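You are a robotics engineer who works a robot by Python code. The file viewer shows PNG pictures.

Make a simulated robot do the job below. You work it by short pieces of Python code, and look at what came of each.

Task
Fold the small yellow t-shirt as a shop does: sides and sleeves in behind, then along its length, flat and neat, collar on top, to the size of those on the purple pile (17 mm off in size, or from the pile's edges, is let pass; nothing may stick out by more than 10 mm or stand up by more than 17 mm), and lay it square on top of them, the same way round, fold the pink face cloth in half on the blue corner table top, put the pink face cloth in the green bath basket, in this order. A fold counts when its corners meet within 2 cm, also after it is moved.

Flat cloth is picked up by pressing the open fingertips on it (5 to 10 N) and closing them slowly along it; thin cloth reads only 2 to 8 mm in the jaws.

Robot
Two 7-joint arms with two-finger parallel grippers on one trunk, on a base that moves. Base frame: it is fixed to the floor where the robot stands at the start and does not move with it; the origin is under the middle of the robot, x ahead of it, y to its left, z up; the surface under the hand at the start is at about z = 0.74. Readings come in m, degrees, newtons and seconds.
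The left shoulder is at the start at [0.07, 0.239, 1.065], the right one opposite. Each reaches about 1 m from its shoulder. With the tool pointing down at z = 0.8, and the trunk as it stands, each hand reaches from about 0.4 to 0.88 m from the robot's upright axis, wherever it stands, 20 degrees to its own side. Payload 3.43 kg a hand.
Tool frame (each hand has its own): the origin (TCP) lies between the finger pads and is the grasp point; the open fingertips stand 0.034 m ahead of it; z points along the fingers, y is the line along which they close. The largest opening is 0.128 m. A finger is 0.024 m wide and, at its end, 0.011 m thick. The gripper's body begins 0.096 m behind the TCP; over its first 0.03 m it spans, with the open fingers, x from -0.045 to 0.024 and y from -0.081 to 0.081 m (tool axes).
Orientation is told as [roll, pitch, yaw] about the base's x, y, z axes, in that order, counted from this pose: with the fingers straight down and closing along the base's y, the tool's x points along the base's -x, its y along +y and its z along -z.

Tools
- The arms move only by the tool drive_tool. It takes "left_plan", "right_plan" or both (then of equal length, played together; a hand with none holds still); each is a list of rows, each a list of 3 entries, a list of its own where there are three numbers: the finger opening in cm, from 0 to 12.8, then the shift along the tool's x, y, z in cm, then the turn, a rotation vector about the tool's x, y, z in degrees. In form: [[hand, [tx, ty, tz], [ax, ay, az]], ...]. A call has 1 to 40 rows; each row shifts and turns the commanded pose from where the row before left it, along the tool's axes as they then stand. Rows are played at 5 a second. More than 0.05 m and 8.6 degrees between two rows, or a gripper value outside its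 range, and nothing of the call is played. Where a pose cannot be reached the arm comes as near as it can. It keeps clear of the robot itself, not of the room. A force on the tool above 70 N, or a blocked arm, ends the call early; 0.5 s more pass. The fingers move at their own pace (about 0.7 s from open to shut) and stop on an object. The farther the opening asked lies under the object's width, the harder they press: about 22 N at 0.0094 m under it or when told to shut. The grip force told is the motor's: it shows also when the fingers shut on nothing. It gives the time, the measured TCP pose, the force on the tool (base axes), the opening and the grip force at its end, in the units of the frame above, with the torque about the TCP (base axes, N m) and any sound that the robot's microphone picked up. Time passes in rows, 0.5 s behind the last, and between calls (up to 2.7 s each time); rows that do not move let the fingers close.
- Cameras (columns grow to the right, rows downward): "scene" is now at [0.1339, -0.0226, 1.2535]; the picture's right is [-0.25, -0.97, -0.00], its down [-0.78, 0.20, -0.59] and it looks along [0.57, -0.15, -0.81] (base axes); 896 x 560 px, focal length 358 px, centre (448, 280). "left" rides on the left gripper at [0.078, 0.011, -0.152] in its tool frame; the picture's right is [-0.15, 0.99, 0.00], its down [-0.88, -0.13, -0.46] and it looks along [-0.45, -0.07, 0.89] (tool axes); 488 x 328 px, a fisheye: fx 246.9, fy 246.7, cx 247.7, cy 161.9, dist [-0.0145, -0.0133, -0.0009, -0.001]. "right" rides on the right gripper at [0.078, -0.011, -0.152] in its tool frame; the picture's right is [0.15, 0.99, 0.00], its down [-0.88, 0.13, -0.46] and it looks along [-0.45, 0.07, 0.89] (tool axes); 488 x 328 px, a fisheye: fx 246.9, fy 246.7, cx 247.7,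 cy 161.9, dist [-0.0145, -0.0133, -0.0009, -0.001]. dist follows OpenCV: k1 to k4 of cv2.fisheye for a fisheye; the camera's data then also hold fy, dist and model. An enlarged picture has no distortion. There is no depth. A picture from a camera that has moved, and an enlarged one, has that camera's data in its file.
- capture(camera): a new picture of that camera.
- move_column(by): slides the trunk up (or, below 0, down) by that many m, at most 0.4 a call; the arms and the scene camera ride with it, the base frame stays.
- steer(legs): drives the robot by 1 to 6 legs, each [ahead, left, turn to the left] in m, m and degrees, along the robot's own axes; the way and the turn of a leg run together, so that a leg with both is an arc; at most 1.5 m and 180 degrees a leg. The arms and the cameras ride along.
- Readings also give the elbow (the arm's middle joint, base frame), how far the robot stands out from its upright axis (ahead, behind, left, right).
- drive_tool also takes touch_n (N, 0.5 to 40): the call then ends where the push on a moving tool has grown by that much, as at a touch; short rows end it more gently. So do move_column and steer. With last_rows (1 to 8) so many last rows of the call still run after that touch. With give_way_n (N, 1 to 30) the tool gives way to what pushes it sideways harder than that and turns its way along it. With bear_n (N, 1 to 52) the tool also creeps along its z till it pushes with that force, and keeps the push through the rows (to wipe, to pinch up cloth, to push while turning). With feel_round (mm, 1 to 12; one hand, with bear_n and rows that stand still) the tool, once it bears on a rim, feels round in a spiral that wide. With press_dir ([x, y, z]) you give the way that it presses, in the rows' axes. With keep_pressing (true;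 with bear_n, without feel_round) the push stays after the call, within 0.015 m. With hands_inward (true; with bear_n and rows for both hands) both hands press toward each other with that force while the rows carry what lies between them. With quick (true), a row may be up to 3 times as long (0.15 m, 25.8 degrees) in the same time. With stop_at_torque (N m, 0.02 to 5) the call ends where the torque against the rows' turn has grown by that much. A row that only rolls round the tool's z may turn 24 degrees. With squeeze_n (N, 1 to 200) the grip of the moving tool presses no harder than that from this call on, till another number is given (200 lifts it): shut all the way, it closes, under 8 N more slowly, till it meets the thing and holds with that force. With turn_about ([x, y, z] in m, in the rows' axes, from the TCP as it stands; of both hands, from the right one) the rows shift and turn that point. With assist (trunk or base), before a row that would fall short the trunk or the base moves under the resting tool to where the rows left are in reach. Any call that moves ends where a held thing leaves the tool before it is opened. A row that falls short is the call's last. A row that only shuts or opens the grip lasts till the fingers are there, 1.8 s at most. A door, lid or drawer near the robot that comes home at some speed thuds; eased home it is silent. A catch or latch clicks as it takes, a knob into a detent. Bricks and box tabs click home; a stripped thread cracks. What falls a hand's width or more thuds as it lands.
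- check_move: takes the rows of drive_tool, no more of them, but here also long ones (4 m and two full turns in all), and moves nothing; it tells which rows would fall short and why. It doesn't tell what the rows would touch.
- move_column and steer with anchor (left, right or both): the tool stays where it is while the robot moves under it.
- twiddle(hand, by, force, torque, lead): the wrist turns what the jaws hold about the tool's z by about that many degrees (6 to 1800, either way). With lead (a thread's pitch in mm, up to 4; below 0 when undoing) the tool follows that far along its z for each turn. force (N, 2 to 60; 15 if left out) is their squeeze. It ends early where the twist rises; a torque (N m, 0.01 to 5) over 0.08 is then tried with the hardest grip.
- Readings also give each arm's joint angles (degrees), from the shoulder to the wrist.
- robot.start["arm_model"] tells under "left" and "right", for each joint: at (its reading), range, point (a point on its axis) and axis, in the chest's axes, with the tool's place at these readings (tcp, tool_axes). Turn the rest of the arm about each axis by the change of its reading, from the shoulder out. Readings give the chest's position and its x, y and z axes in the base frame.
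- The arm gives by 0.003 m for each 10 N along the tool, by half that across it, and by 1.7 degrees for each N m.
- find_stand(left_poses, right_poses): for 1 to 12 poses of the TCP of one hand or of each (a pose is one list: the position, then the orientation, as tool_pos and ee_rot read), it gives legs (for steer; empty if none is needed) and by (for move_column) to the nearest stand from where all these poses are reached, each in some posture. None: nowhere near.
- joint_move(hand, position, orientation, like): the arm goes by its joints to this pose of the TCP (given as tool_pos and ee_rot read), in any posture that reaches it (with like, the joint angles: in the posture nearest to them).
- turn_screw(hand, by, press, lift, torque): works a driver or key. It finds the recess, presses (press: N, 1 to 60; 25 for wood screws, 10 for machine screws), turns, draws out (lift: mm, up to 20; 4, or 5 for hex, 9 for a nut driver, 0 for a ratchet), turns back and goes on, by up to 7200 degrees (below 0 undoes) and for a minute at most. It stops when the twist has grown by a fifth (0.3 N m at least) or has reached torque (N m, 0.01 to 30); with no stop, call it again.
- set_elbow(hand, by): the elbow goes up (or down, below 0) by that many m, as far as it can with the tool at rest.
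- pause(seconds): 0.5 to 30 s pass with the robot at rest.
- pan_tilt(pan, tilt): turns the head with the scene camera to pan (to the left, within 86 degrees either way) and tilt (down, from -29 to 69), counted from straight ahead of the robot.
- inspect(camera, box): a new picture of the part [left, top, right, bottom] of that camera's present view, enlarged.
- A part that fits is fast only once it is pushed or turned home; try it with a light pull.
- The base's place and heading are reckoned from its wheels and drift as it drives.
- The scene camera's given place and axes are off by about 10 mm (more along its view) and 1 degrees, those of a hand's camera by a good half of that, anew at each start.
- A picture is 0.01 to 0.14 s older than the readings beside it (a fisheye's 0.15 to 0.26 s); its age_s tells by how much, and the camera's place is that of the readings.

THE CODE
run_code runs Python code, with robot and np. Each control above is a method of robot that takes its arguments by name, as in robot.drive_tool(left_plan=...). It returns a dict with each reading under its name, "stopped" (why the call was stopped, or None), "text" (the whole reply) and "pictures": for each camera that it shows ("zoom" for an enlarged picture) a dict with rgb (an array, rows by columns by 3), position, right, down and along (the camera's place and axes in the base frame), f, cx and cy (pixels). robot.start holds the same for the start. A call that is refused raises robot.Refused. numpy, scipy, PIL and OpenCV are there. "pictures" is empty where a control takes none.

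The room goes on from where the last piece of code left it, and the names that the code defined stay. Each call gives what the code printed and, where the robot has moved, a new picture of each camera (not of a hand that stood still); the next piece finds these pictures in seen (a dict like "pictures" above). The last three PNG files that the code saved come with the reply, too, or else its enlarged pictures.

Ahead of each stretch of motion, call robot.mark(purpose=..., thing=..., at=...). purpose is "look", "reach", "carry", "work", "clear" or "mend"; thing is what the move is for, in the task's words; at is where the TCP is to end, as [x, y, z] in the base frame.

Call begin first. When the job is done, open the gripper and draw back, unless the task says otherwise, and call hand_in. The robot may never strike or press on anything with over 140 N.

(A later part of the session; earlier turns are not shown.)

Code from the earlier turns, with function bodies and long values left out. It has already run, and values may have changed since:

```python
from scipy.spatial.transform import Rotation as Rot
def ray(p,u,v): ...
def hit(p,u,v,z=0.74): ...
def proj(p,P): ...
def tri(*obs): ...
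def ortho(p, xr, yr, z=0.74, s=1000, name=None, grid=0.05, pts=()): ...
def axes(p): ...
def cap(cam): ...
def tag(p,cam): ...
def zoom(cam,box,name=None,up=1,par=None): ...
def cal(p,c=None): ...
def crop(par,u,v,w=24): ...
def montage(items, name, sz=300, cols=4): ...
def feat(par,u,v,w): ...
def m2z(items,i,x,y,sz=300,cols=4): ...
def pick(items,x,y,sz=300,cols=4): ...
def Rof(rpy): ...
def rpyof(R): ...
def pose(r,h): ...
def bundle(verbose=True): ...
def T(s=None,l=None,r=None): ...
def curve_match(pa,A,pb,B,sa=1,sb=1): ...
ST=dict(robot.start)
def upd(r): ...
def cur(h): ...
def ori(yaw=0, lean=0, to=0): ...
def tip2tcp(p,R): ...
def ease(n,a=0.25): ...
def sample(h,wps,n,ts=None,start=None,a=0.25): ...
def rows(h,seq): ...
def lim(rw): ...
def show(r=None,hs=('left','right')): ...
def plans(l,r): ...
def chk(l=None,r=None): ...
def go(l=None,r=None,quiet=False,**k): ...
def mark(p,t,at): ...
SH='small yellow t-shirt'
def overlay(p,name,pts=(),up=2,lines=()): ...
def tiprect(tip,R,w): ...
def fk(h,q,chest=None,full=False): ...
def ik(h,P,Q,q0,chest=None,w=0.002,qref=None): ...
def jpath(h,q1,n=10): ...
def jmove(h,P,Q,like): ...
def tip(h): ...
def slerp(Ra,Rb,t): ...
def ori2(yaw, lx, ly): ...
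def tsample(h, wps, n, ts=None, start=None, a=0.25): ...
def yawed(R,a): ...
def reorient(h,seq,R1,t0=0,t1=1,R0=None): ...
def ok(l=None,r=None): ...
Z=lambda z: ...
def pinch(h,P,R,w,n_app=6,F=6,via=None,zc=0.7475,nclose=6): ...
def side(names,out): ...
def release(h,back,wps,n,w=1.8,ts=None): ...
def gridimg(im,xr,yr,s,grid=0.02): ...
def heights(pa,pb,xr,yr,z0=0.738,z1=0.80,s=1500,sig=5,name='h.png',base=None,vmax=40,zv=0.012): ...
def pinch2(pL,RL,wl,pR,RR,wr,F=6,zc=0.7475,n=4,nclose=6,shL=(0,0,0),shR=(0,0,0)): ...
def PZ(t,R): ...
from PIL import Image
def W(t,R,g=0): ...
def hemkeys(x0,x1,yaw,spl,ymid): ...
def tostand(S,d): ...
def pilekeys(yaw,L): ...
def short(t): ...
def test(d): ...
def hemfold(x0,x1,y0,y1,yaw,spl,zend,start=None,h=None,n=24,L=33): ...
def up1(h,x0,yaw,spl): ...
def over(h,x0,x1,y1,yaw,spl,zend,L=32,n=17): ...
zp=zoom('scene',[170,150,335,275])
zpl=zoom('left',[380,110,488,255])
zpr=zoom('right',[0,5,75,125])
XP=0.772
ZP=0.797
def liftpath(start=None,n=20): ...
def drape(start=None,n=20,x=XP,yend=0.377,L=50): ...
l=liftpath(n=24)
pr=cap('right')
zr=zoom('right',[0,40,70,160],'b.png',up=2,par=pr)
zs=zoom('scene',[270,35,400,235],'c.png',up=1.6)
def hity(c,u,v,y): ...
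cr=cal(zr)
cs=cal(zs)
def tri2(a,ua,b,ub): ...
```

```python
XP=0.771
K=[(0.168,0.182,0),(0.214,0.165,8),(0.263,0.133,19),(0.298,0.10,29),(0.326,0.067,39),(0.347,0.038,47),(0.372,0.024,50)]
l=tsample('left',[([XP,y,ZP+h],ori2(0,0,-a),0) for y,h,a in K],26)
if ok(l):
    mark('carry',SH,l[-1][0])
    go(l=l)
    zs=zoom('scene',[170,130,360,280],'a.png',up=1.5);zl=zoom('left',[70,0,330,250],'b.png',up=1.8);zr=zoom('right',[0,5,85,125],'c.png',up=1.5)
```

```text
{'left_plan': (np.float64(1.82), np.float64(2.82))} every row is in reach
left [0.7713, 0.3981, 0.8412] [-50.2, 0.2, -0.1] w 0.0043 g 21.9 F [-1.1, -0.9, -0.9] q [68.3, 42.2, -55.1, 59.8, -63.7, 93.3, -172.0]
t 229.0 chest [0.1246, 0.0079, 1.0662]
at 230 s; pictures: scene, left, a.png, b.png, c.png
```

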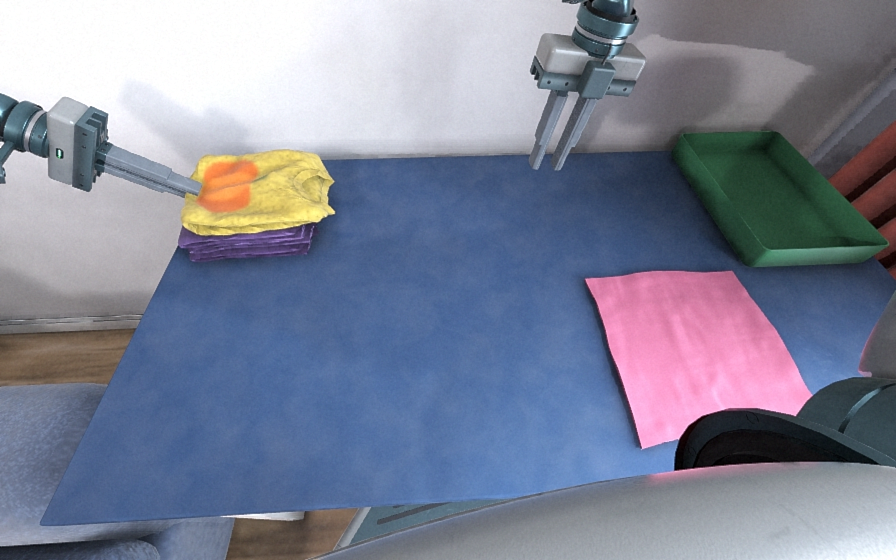

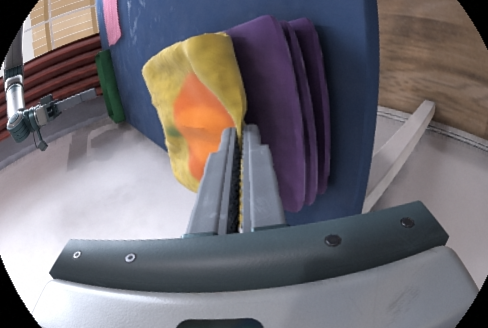

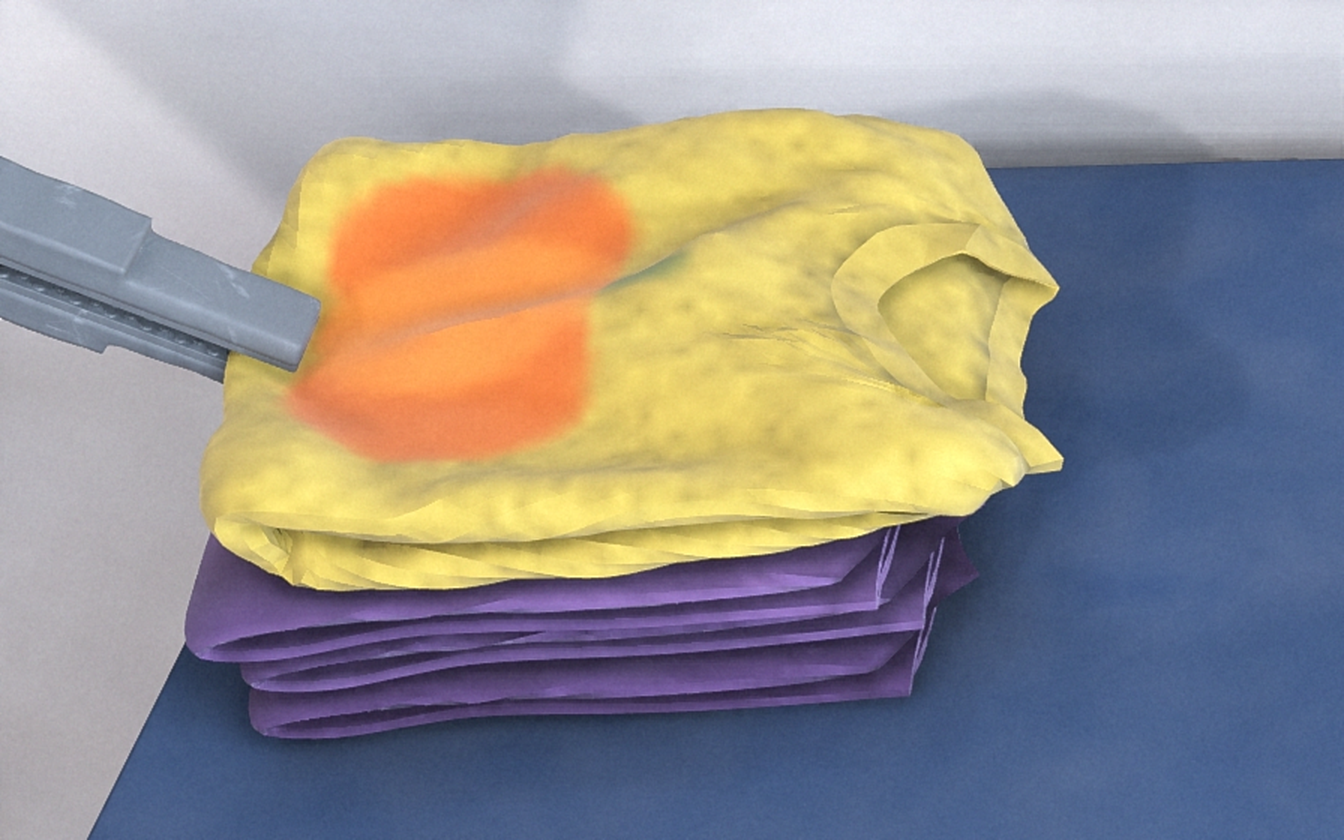

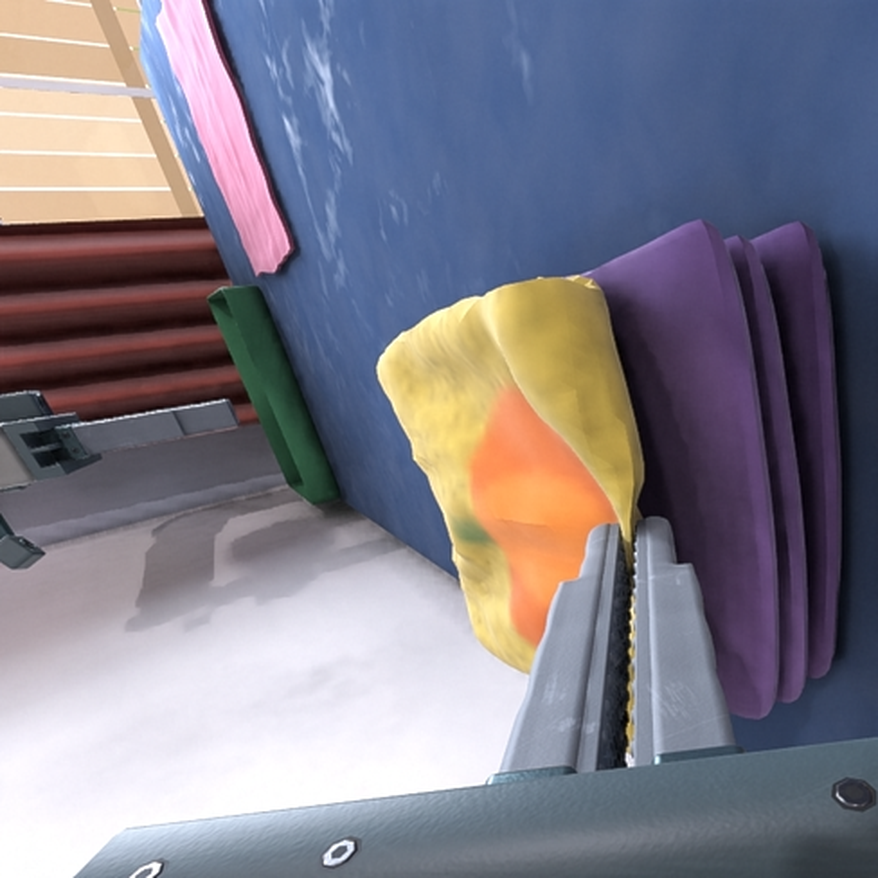

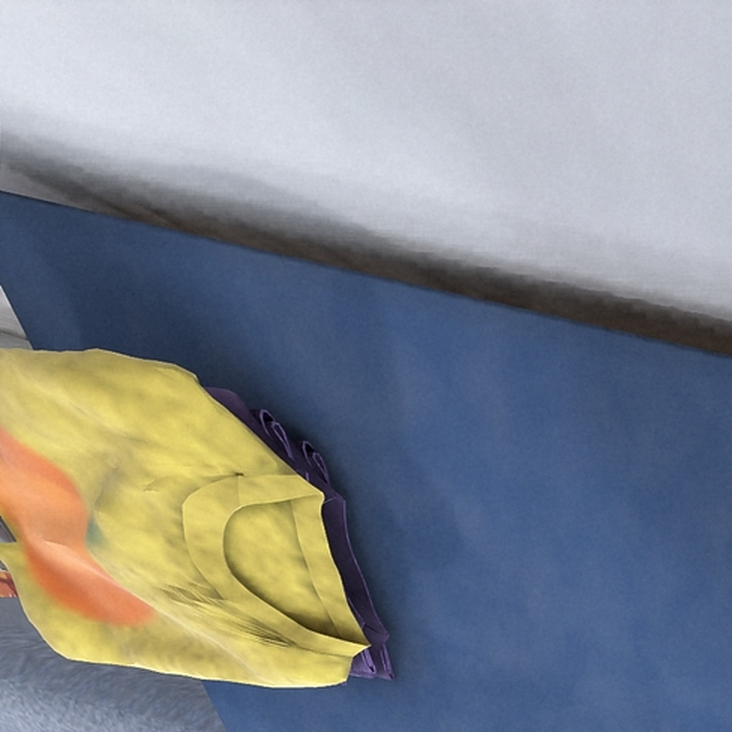

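```python
cs=cal(zs);cr=cal(zr);cl=cal(zl)
print('near tip',tri((cs,1063/1.5,463/1.5),(cr,370/1.5,646/1.5)))
print('far tip',tri((cs,1058/1.5,290/1.5),(cr,324/1.5,495/1.5)))
print('near sh',tri((cs,978/1.5,512/1.5),(cr,345/1.5,683/1.5)))
print('far sh',tri((cs,962/1.5,135/1.5),(cr,195/1.5,373/1.5)))
print('fold near',tri((cs,215/1.5,520/1.5),(cl,598/1.8,281/1.8)))
heights(cs,cr,(0.66,0.89),(0.13,0.41),z0=0.785,z1=0.86,name='a.png',s=1200,base=0.795,vmax=55,zv=0.022);
```

```text
near tip (array([0.727 , 0.1474, 0.7925]), [0.0006, 0.0006])
far tip (array([0.8233, 0.1581, 0.7814]), [0.0006, 0.0006])
near sh (array([0.6968, 0.1674, 0.8037]), [0.0008, 0.0008])
far sh (array([0.8726, 0.186 , 0.8075]), [0.0031, 0.0031])
fold near (array([0.6923, 0.3753, 0.8223]), [0.005, 0.005])
at 230 s; pictures: a.png
```

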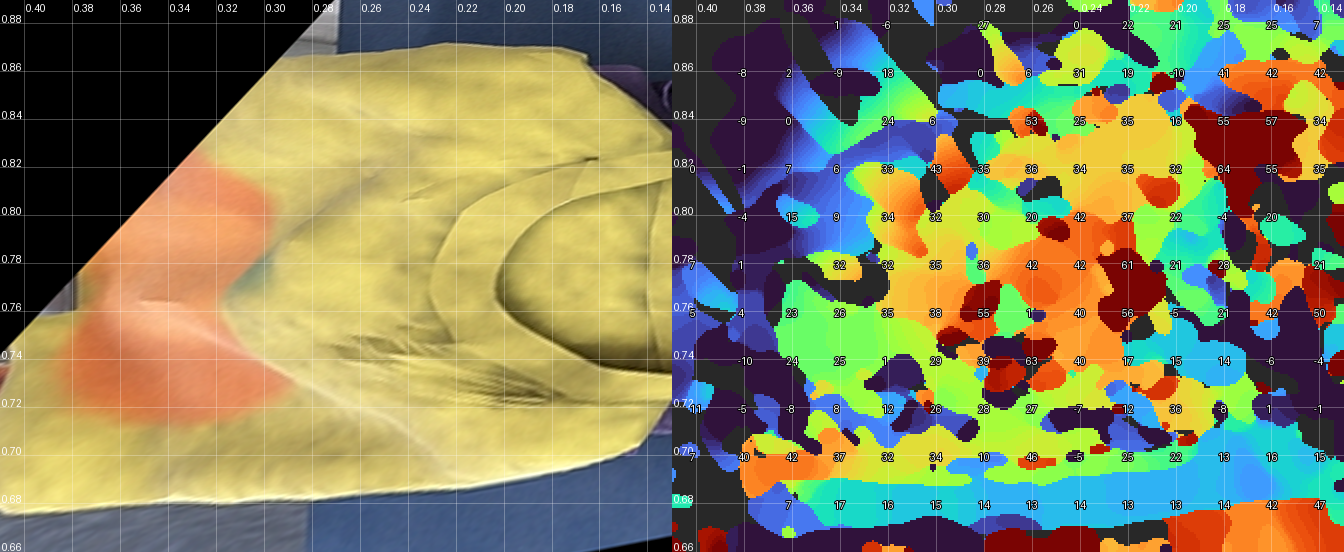

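```python
ortho(cl,(0.66,0.89),(0.30,0.44),0.787,3000,'a.png',0.02);A=np.array(Image.open('a.png'))
ortho(cl,(0.66,0.89),(0.30,0.44),0.815,3000,'a.png',0.02);B=np.array(Image.open('a.png'))
ortho(cs,(0.66,0.89),(0.30,0.44),0.815,3000,'a.png',0.02);C=np.array(Image.open('a.png'))
Image.fromarray(np.hstack([A,B,C])).save('a.png');print(cl['position'])
l=tsample('left',[([XP,0.401,0.817],ori2(0,0,-48),0)],7)
l2=[(l[-1][0],l[-1][1],2.2)]*2
l3=tsample('left',[([XP,0.432,0.832],ori2(0,0,-45),2.2),([XP,0.43,0.88],ori2(0,0,-30),2.4),([0.76,0.33,0.92],ori2(10,0,0),2.4)],10,start=l2[-1])
ok(l+l2+l3)
```

```text
[0.6997 0.5206 0.9259]
{'left_plan': (np.float64(3.12), np.float64(6.41))} left hand would fall short: row 10 (row 10: joint 7 at its end (1 is at the shoulder); short by 0.008 m and 1.0 degrees; another posture of the arm reaches the last pose; with assist the robot looks for a place from which the rows are in reach)
at 233 s; pictures: scene, a.png
```

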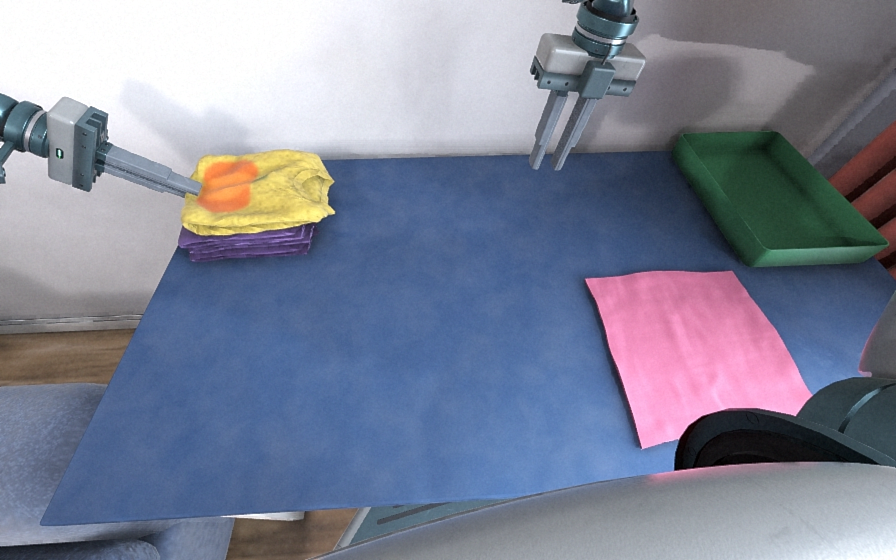

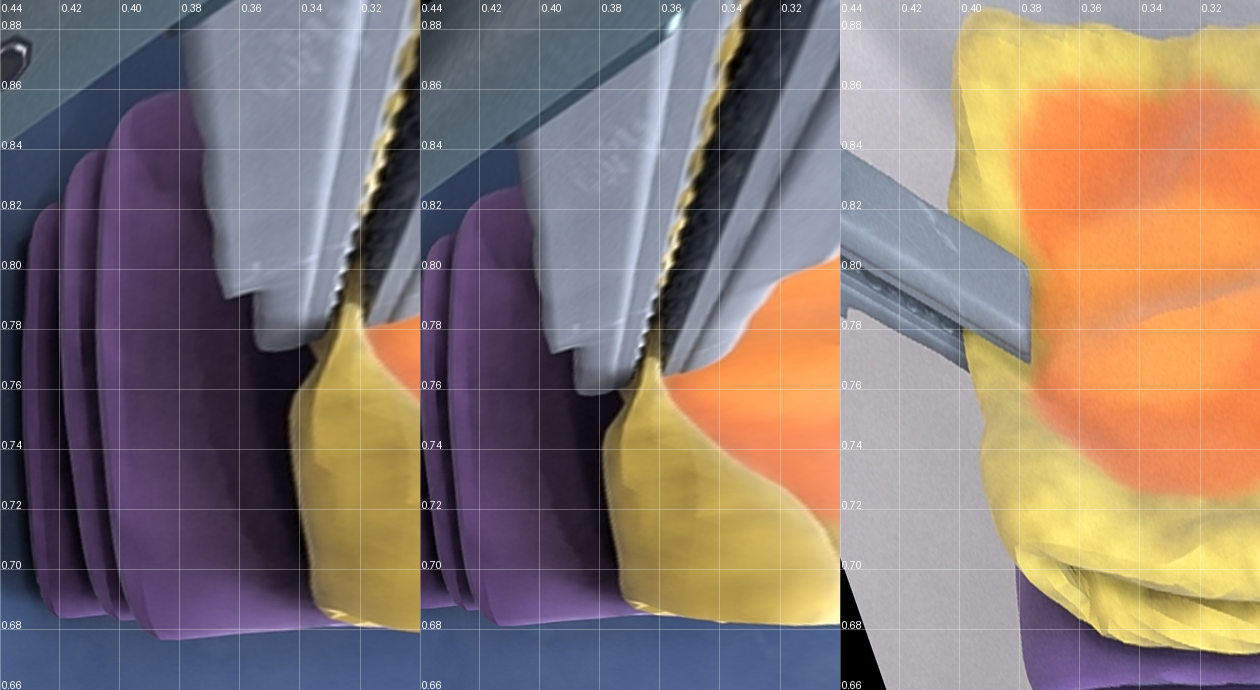

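```python
l=tsample('left',[([0.770,0.398,0.818],ori2(0,0,-45),0)],7)
if ok(l):
    mark('carry',SH,l[-1][0])
    go(l=l)
    zs=zoom('scene',[160,130,350,280],'a.png',up=1.5);zl=zoom('left',[100,30,320,250],'b.png',up=1.8);zr=zoom('right',[0,15,70,115],'c.png',up=2)
```

```text
{'left_plan': (np.float64(0.42), np.float64(0.91))} every row is in reach
left [0.7701, 0.4221, 0.8422] [-45.1, -0.2, -0.1] w 0.0043 g 22.3 F [-1.0, -0.9, -1.0] q [69.5, 42.8, -54.5, 59.5, -68.6, 95.5, -172.2]
t 237.8 chest [0.1246, 0.0079, 1.0655]
at 239 s; pictures: scene, left, a.png, b.png, c.png
```

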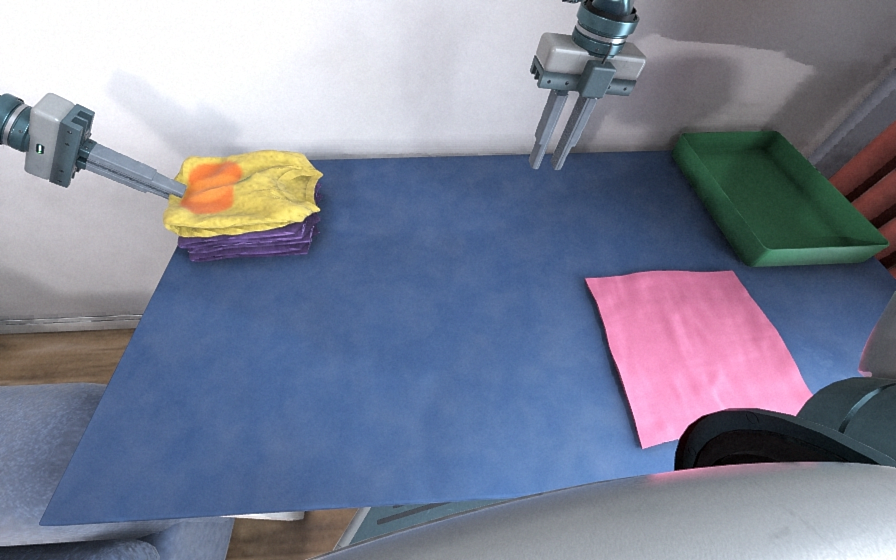

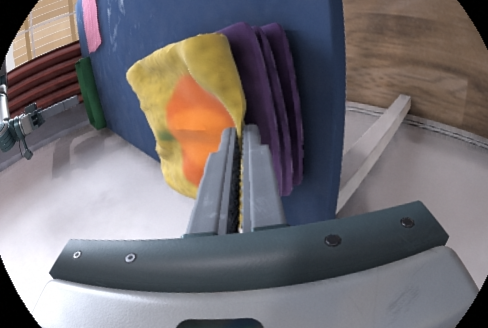

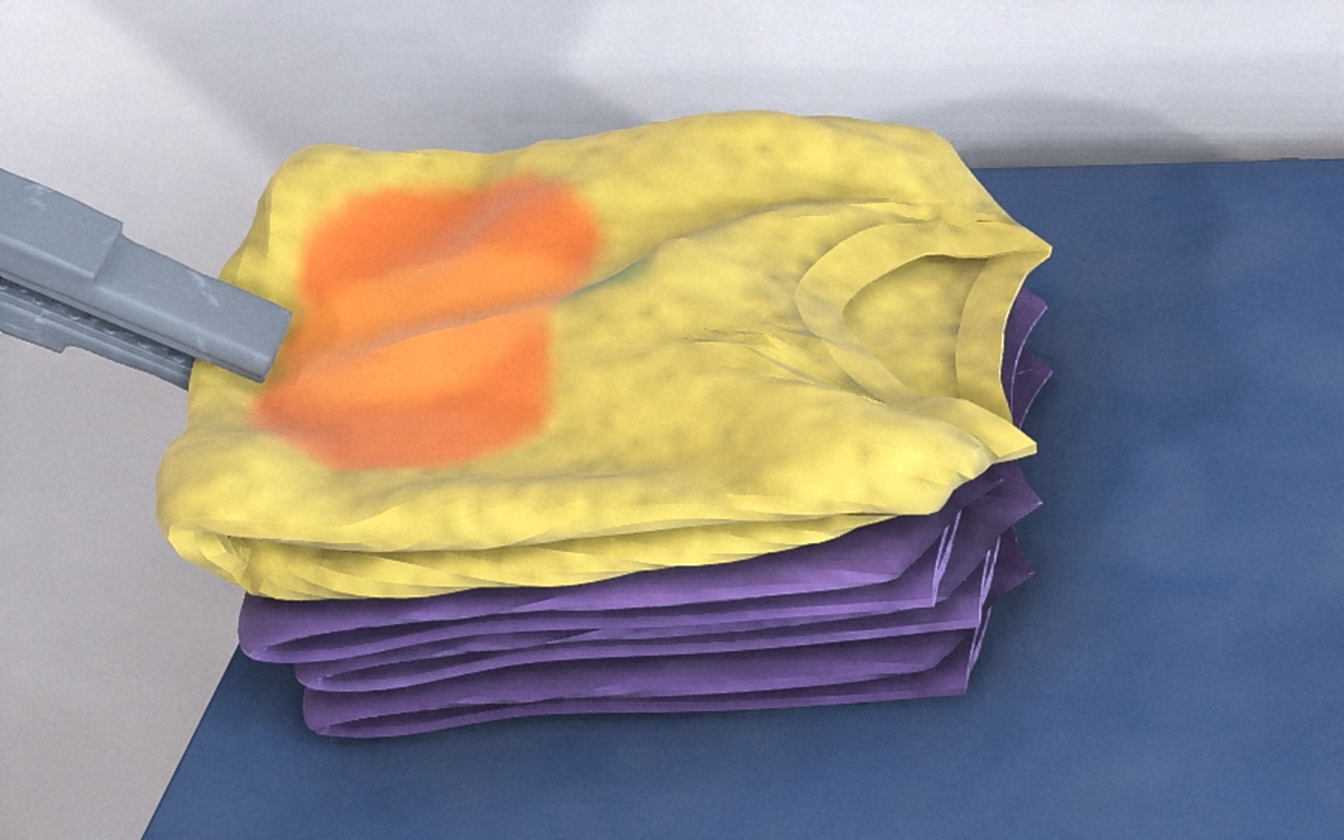

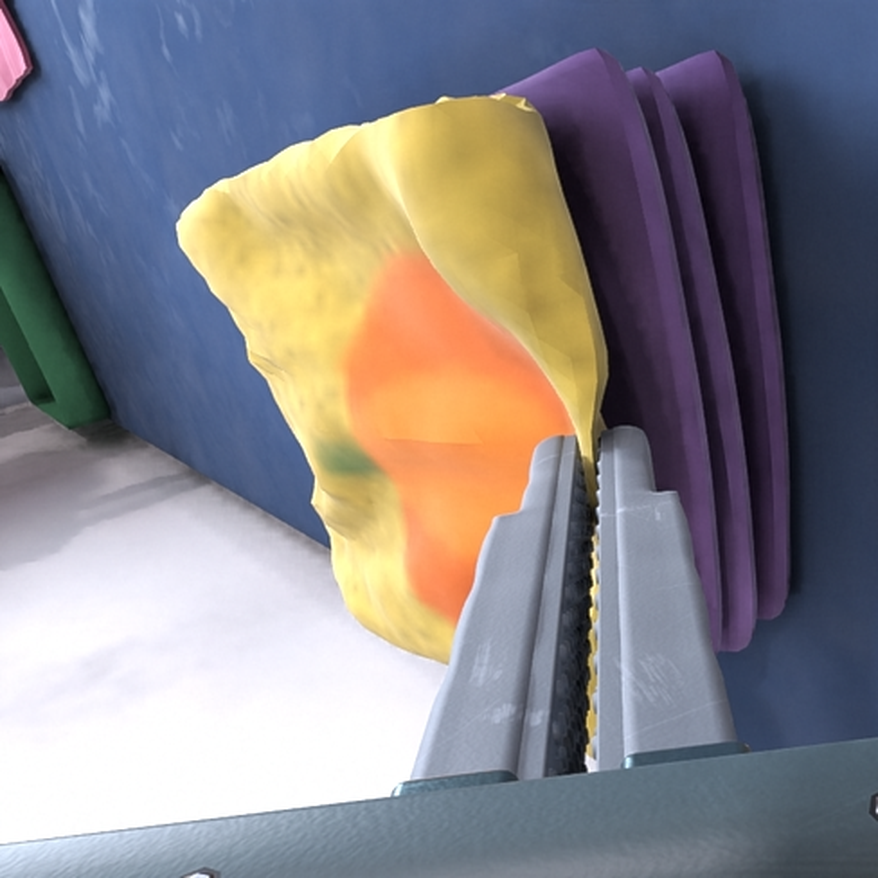

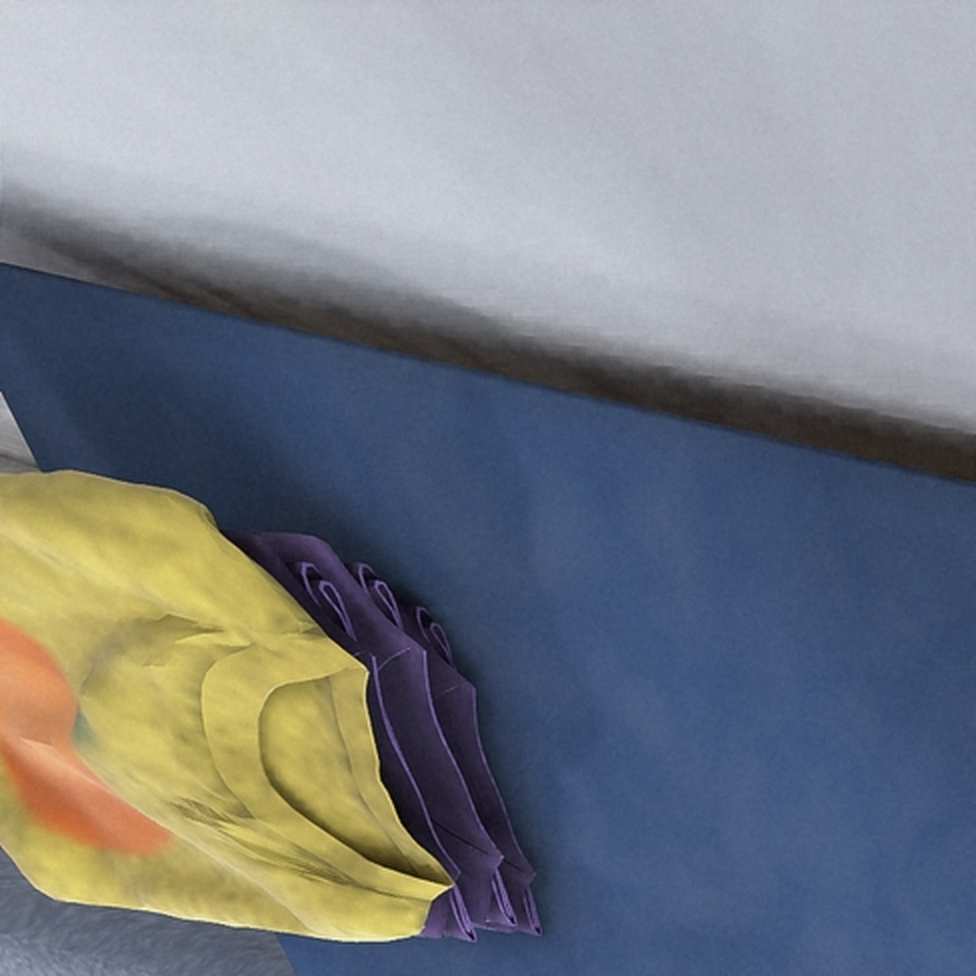

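```python
cs=cal(zs);cr=cal(zr);cl=cal(zl)
print('near tip',tri((cs,1036/1.5,447/1.5),(cr,453/2,885/2)))
print('far tip',tri((cs,1052/1.5,248/1.5),(cr,368/2,670/2)))
print('near sh',tri((cs,937/1.5,512/1.5),(cr,422/2,933/2)))
print('far sh',tri((cs,935/1.5,130/1.5),(cr,208/2,512/2)))
print('purple far tip 2nd',tri((cs,1047/1.5,307/1.5),(cr,423/2,650/2)))
print('purple near tip 2nd',tri((cs,1042/1.5,503/1.5),(cr,503/2,858/2)))
print('purple far tip 3rd',tri((cs,1053/1.5,371/1.5),(cr,476/2,686/2)))
print('purple near hem top',tri((cs,935/1.5,606/1.5),(cr,474/2,940/2)))
print('purple near hem 3',tri((cs,967/1.5,694/1.5),(cr,541/2,935/2)))
print('fold near',tri((cs,172/1.5,527/1.5),(cl,527/1.8,99/1.8)))
heights(cs,cl,(0.66,0.89),(0.16,0.44),z0=0.785,z1=0.86,name='a.png',s=1200,base=0.795,vmax=55,zv=0.028);
```

```text
near tip (array([0.7258, 0.1698, 0.802 ]), [0.0006, 0.0006])
far tip (array([0.8213, 0.1731, 0.8009]), [0.001, 0.001])
near sh (array([0.696 , 0.1946, 0.8075]), [0.0002, 0.0002])
far sh (array([0.8696, 0.2115, 0.8117]), [0.0041, 0.0041])
purple far tip 2nd (array([0.8364, 0.1864, 0.7656]), [0.0001, 0.0001])
purple near tip 2nd (array([0.7377, 0.179 , 0.7671]), [0.0004, 0.0004])
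purple far tip 3rd (array([0.826 , 0.1888, 0.745 ]), [0.0006, 0.0006])
purple near hem top (array([0.6859, 0.2036, 0.779 ]), [0.0003, 0.0003])
purple near hem 3 (array([0.6832, 0.2057, 0.74  ]), [0.0001, 0.0001])
fold near (array([0.6903, 0.3999, 0.8242]), [0.0047, 0.0047])
at 239 s; pictures: a.png
```

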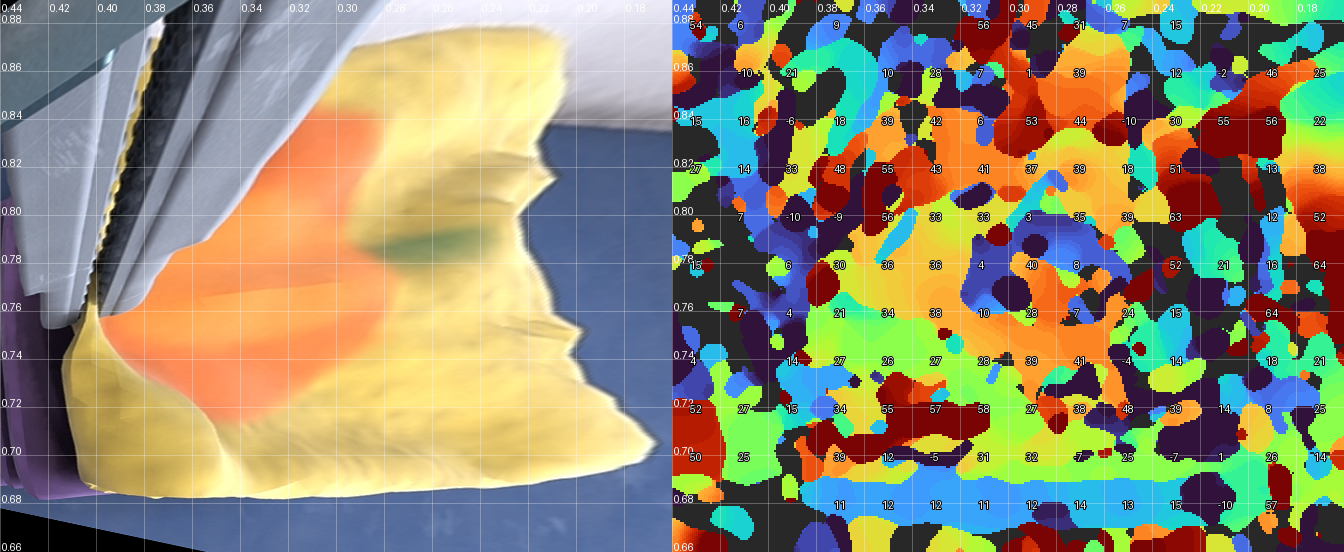

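```python
RB=np.array(ST['robot x, y, heading'])
def relstand(S,st):
    # emulate world stand st=(x,y,heading[,dz]) from the present one
    x0,y0,h0=ST['robot x, y, heading'];dz=st[3] if len(st)>3 else 0
    Rz=Rot.from_euler('z',h0-st[2],degrees=True).as_matrix()
    return [(Rz@(p-np.array([st[0],st[1],dz]))+np.array([x0,y0,0]),Rz@R,g) for p,R,g in S]
def rehang(x,yaw,spl,L):
    return [W([x,0.395,0.87],ori2(yaw,spl,0)),W([x,0.398,0.80],ori2(yaw,spl,0)),W([x,0.33,0.92],ori2(yaw,spl,0)),W([x,0.15,1.0],ori2(yaw,spl,0)),W([x,0.30,0.90],ori2(yaw,spl,-L*0.6)),W([x,0.395,0.82],ori2(yaw,spl,-L)),W([x,0.415,0.86],ori2(yaw,spl,-L))]
def test2(st,mode,L):
    pl_,Rl=cur('left');pr_,Rr=cur('right')
    if mode=='B':
        l=relstand([W([0.80,0.45,0.92],ori2(90,0,0))]+[W([0.83,0.42,0.90],ori2(180,-2,0))]*2+rehang(0.832,180,-2,L),st)
        r=relstand([W([0.70,0.0,0.90],ori2(-90,0,0)),W([0.70,0.15,0.90],ori2(0,2,0)),W([0.70,0.3,0.90],ori2(0,2,0))]+rehang(0.712,0,2,L),st)
    else:
        l=relstand([W([0.70,0.42,0.90],ori2(0,0,0))]*3+rehang(0.712,0,2,L),st)
        r=relstand([W([0.80,0.0,0.90],ori2(-180,0,0)),W([0.83,0.15,0.90],ori2(-180,-2,0)),W([0.83,0.3,0.90],ori2(-180,-2,0))]+rehang(0.832,-180,-2,L),st)
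    t=robot.check_move(**plans(l,r))['text']
    return ' | '.join(x.split('; no clear')[0].split('; another')[0] for x in t.split('\n'))
for st in [(0.124,0.009,8),(0.13,0.08,20),(0.13,0.10,30),(0.13,0.06,35),(0.14,0.12,20)]:
    for m in 'AB':
        for L in (0,25): print(st,m,L,test2(st,m,L))
```

```text
(0.124, 0.009, 8) A 0 left hand would fall short: row 7 (row 7: the arm would meet the other arm; short by 0.115 m and 0.0 degrees | right hand would fall short: row 3, 4, 5, 6, 7, 8, 9, 10 (row 3: joint 2 at its end (1 is at the shoulder); short by 0.071 m and 0.0 degrees
(0.124, 0.009, 8) A 25 left hand would fall short: row 7 (row 7: the arm would meet the other arm; short by 0.115 m and 0.0 degrees | right hand would fall short: row 3, 4, 5, 6, 7, 8, 9, 10 (row 3: joint 2 at its end (1 is at the shoulder); short by 0.071 m and 0.0 degrees
(0.124, 0.009, 8) B 0 left hand would fall short: row 5, 6, 7, 8 (row 5: the arm would meet the other arm; short by 0.039 m and 0.0 degrees | right hand would fall short: row 4, 5, 6, 9, 10 (row 4: joint 2 at its end (1 is at the shoulder); short by 0.055 m and 0.0 degrees
(0.124, 0.009, 8) B 25 left hand would fall short: row 5, 6, 7, 8 (row 5: the arm would meet the other arm; short by 0.039 m and 0.0 degrees | right hand would fall short: row 4, 5, 6, 8, 9, 10 (row 4: joint 2 at its end (1 is at the shoulder); short by 0.055 m and 0.0 degrees
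(0.13, 0.08, 20) A 0 right hand would fall short: row 4, 10 (row 4: the arm is stretched; short by 0.005 m and 0.0 degrees
(0.13, 0.08, 20) A 25 right hand would fall short: row 4, 9, 10 (row 4: the arm is stretched; short by 0.005 m and 0.0 degrees
(0.13, 0.08, 20) B 0 left hand would fall short: row 4, 7 (row 4: the arm would meet the other arm; short by 0.009 m and 0.0 degrees | right hand would fall short: row 4 (row 4: the arm would meet the other arm; short by 0.024 m and 0.0 degrees
(0.13, 0.08, 20) B 25 left hand would fall short: row 4, 7 (row 4: the arm would meet the other arm; short by 0.009 m and 0.0 degrees | right hand would fall short: row 4, 9, 10 (row 4: the arm would meet the other arm; short by 0.024 m and 0.0 degrees
(0.13, 0.1, 30) A 0 every row is in reach
(0.13, 0.1, 30) A 25 right hand would fall short: row 9, 10 (row 9: the arm is stretched; short by 0.03 m and 2.0 degrees
(0.13, 0.1, 30) B 0 left hand would fall short: row 2, 3, 4, 5, 6, 7, 8, 9, 10 (row 2: the arm is stretched; short by 0.021 m and 38.0 degrees | right hand would fall short: row 4, 8, 9 (row 4: the arm would meet the other arm; short by 0.057 m and 0.0 degrees
(0.13, 0.1, 30) B 25 left hand would fall short: row 2, 3, 4, 5, 6, 7, 8, 9, 10 (row 2: the arm is stretched; short by 0.021 m and 38.0 degrees | right hand would fall short: row 4, 8, 9, 10 (row 4: the arm would meet the other arm; short by 0.059 m and 0.0 degrees
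(0.13, 0.06, 35) A 0 every row is in reach
(0.13, 0.06, 35) A 25 right hand would fall short: row 9, 10 (row 9: the arm is stretched; short by 0.039 m and 3.0 degrees
(0.13, 0.06, 35) B 0 left hand would fall short: row 1, 2, 3, 4, 5, 6, 7, 8, 9, 10 (row 1: the arm is stretched; short by 0.013 m and 2.0 degrees | right hand would fall short: row 4, 8, 9, 10 (row 4: the arm would meet the other arm; short by 0.056 m and 0.0 degrees
(0.13, 0.06, 35) B 25 left hand would fall short: row 1, 2, 3, 4, 5, 6, 7, 8, 9, 10 (row 1: the arm is stretched; short by 0.013 m and 2.0 degrees | right hand would fall short: row 4, 8, 9, 10 (row 4: the arm would meet the other arm; short by 0.056 m and 0.0 degrees
(0.14, 0.12, 20) A 0 every row is in reach
(0.14, 0.12, 20) A 25 right hand would fall short: row 9, 10 (row 9: the arm is stretched; short by 0.06 m and 4.0 degrees
(0.14, 0.12, 20) B 0 left hand would fall short: row 4, 5, 7, 8 (row 4: the arm would meet the other arm; short by 0.006 m and 0.0 degrees | right hand would fall short: row 4, 5, 8, 9, 10 (row 4: the arm would meet the other arm; short by 0.022 m and 0.0 degrees
(0.14, 0.12, 20) B 25 left hand would fall short: row 4, 5, 7 (row 4: the arm would meet the other arm; short by 0.006 m and 0.0 degrees | right hand would fall short: row 4, 5, 8, 9, 10 (row 4: the arm would meet the other arm; short by 0.022 m and 0.0 degrees
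at 240 s; pictures: scene
```

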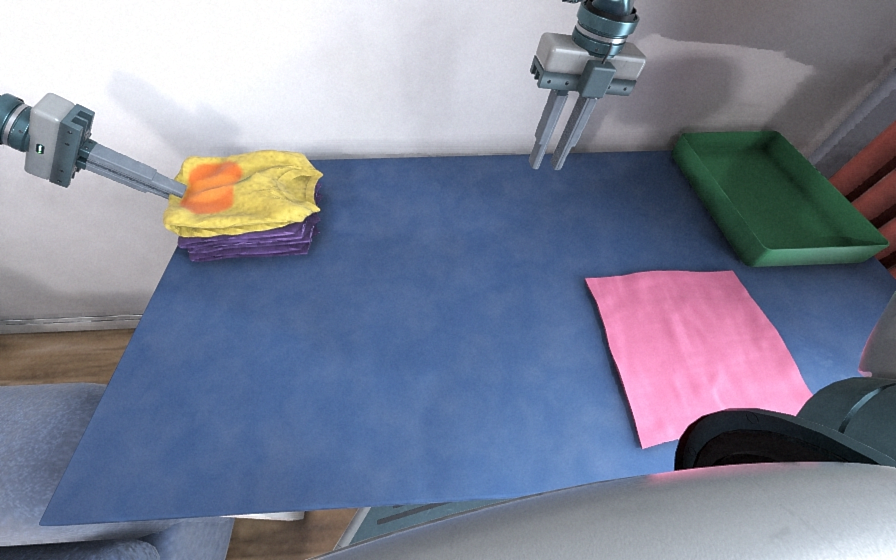

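```python
pp,Q=cur('left')
l2=[(pp,Q,2.2),(pp,Q,2.2)]
l3=tsample('left',[([0.77,0.428,0.830],ori2(0,0,-40),2.2),([0.775,0.425,0.885],ori2(0,0,-25),2.4),([0.825,0.31,0.915],ori2(0,0,0),2.8)],12,start=l2[-1])
if ok(l2+l3):
    mark('clear',SH,l3[-1][0])
    go(l=l2+l3)
    zs=zoom('scene',[160,130,350,280],'a.png',up=1.5);zl=zoom('left',[125,0,375,185],'b.png',up=2);zr=zoom('right',[0,15,70,115])
    cs=cal(zs);cr=cal(zr);cl=cal(zl)
    heights(cs,cl,(0.66,0.89),(0.15,0.44),z0=0.785,z1=0.86,name='c.png',s=1200,base=0.795,vmax=55,zv=0.02);
```

```text
{'left_plan': (np.float64(3.28), np.float64(4.63))} every row is in reach
left [0.825, 0.3096, 0.9494] [0.2, -0.1, 0.0] w 0.0283 g 0.0 F [-0.6, 0.3, -0.2] q [95.8, 25.1, -80.5, 66.5, -90.3, 102.9, -146.5]
t 244.0 chest [0.1249, 0.0074, 1.0664]
at 244 s; pictures: scene, left, a.png, b.png, c.png
```

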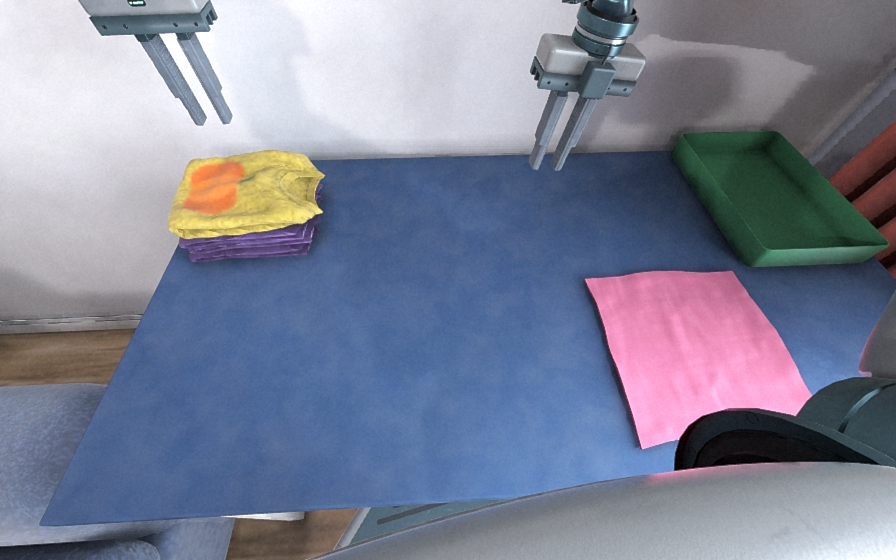

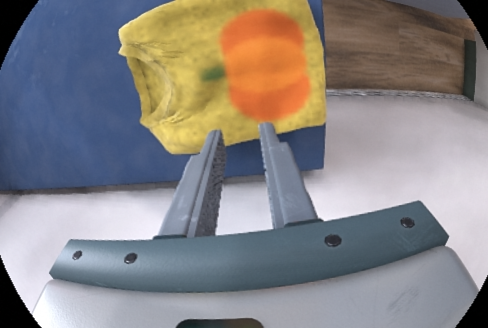

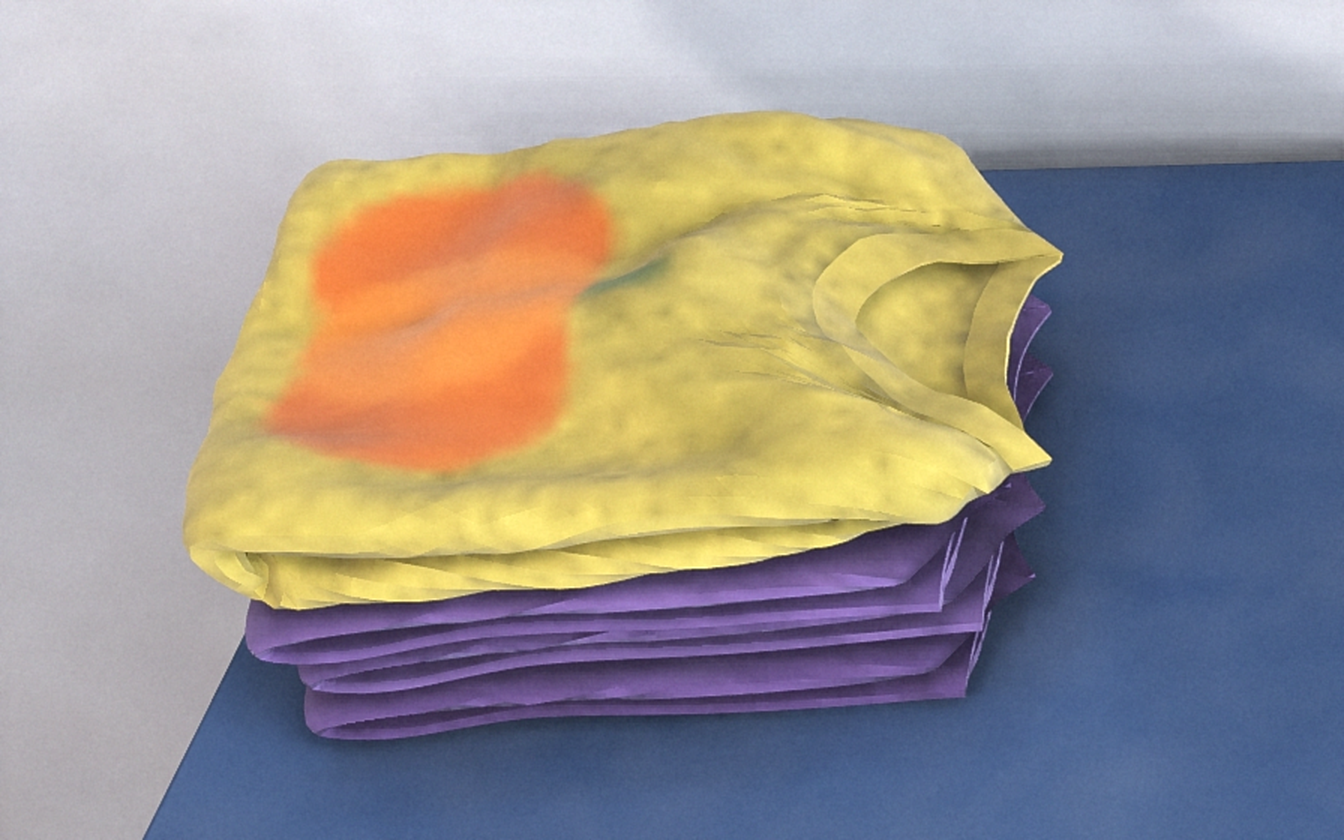

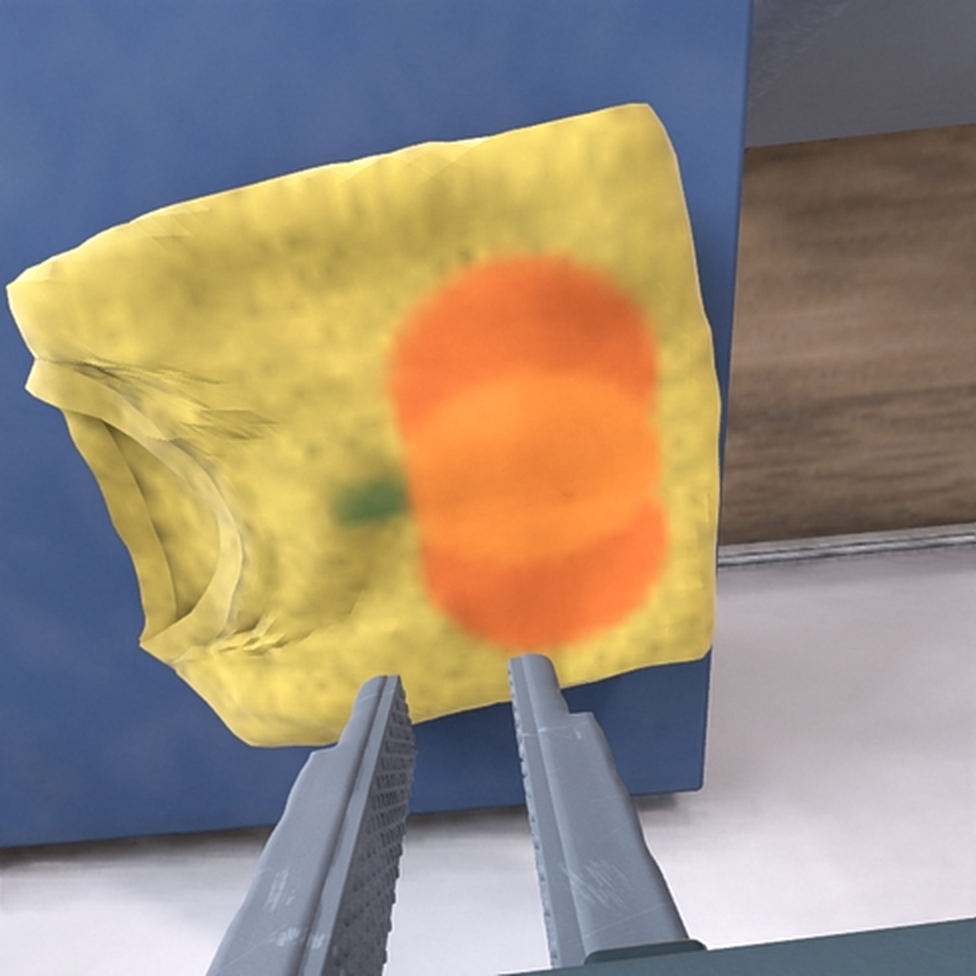

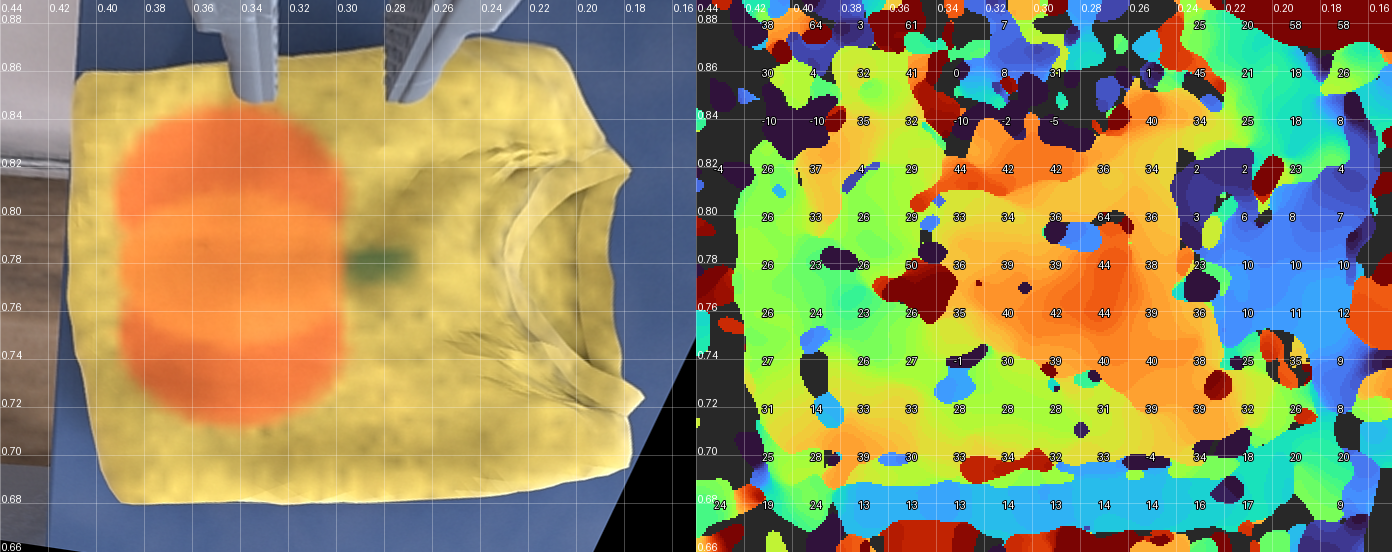

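```python
heights(cal(zp),cal(zpr),(0.66,0.89),(0.15,0.44),z0=0.775,z1=0.82,name='a.png',s=1200,base=0.78,vmax=35,zv=0.015,sig=8);
heights(cal(zpl),cal(zp),(0.66,0.89),(0.15,0.44),z0=0.775,z1=0.82,name='b.png',s=1200,base=0.78,vmax=35,zv=0.015,sig=8);
Image.fromarray(zr['rgb']).resize((976,976),Image.LANCZOS).save('c.png')
```

```text
at 244 s; pictures: a.png, b.png, c.png
```

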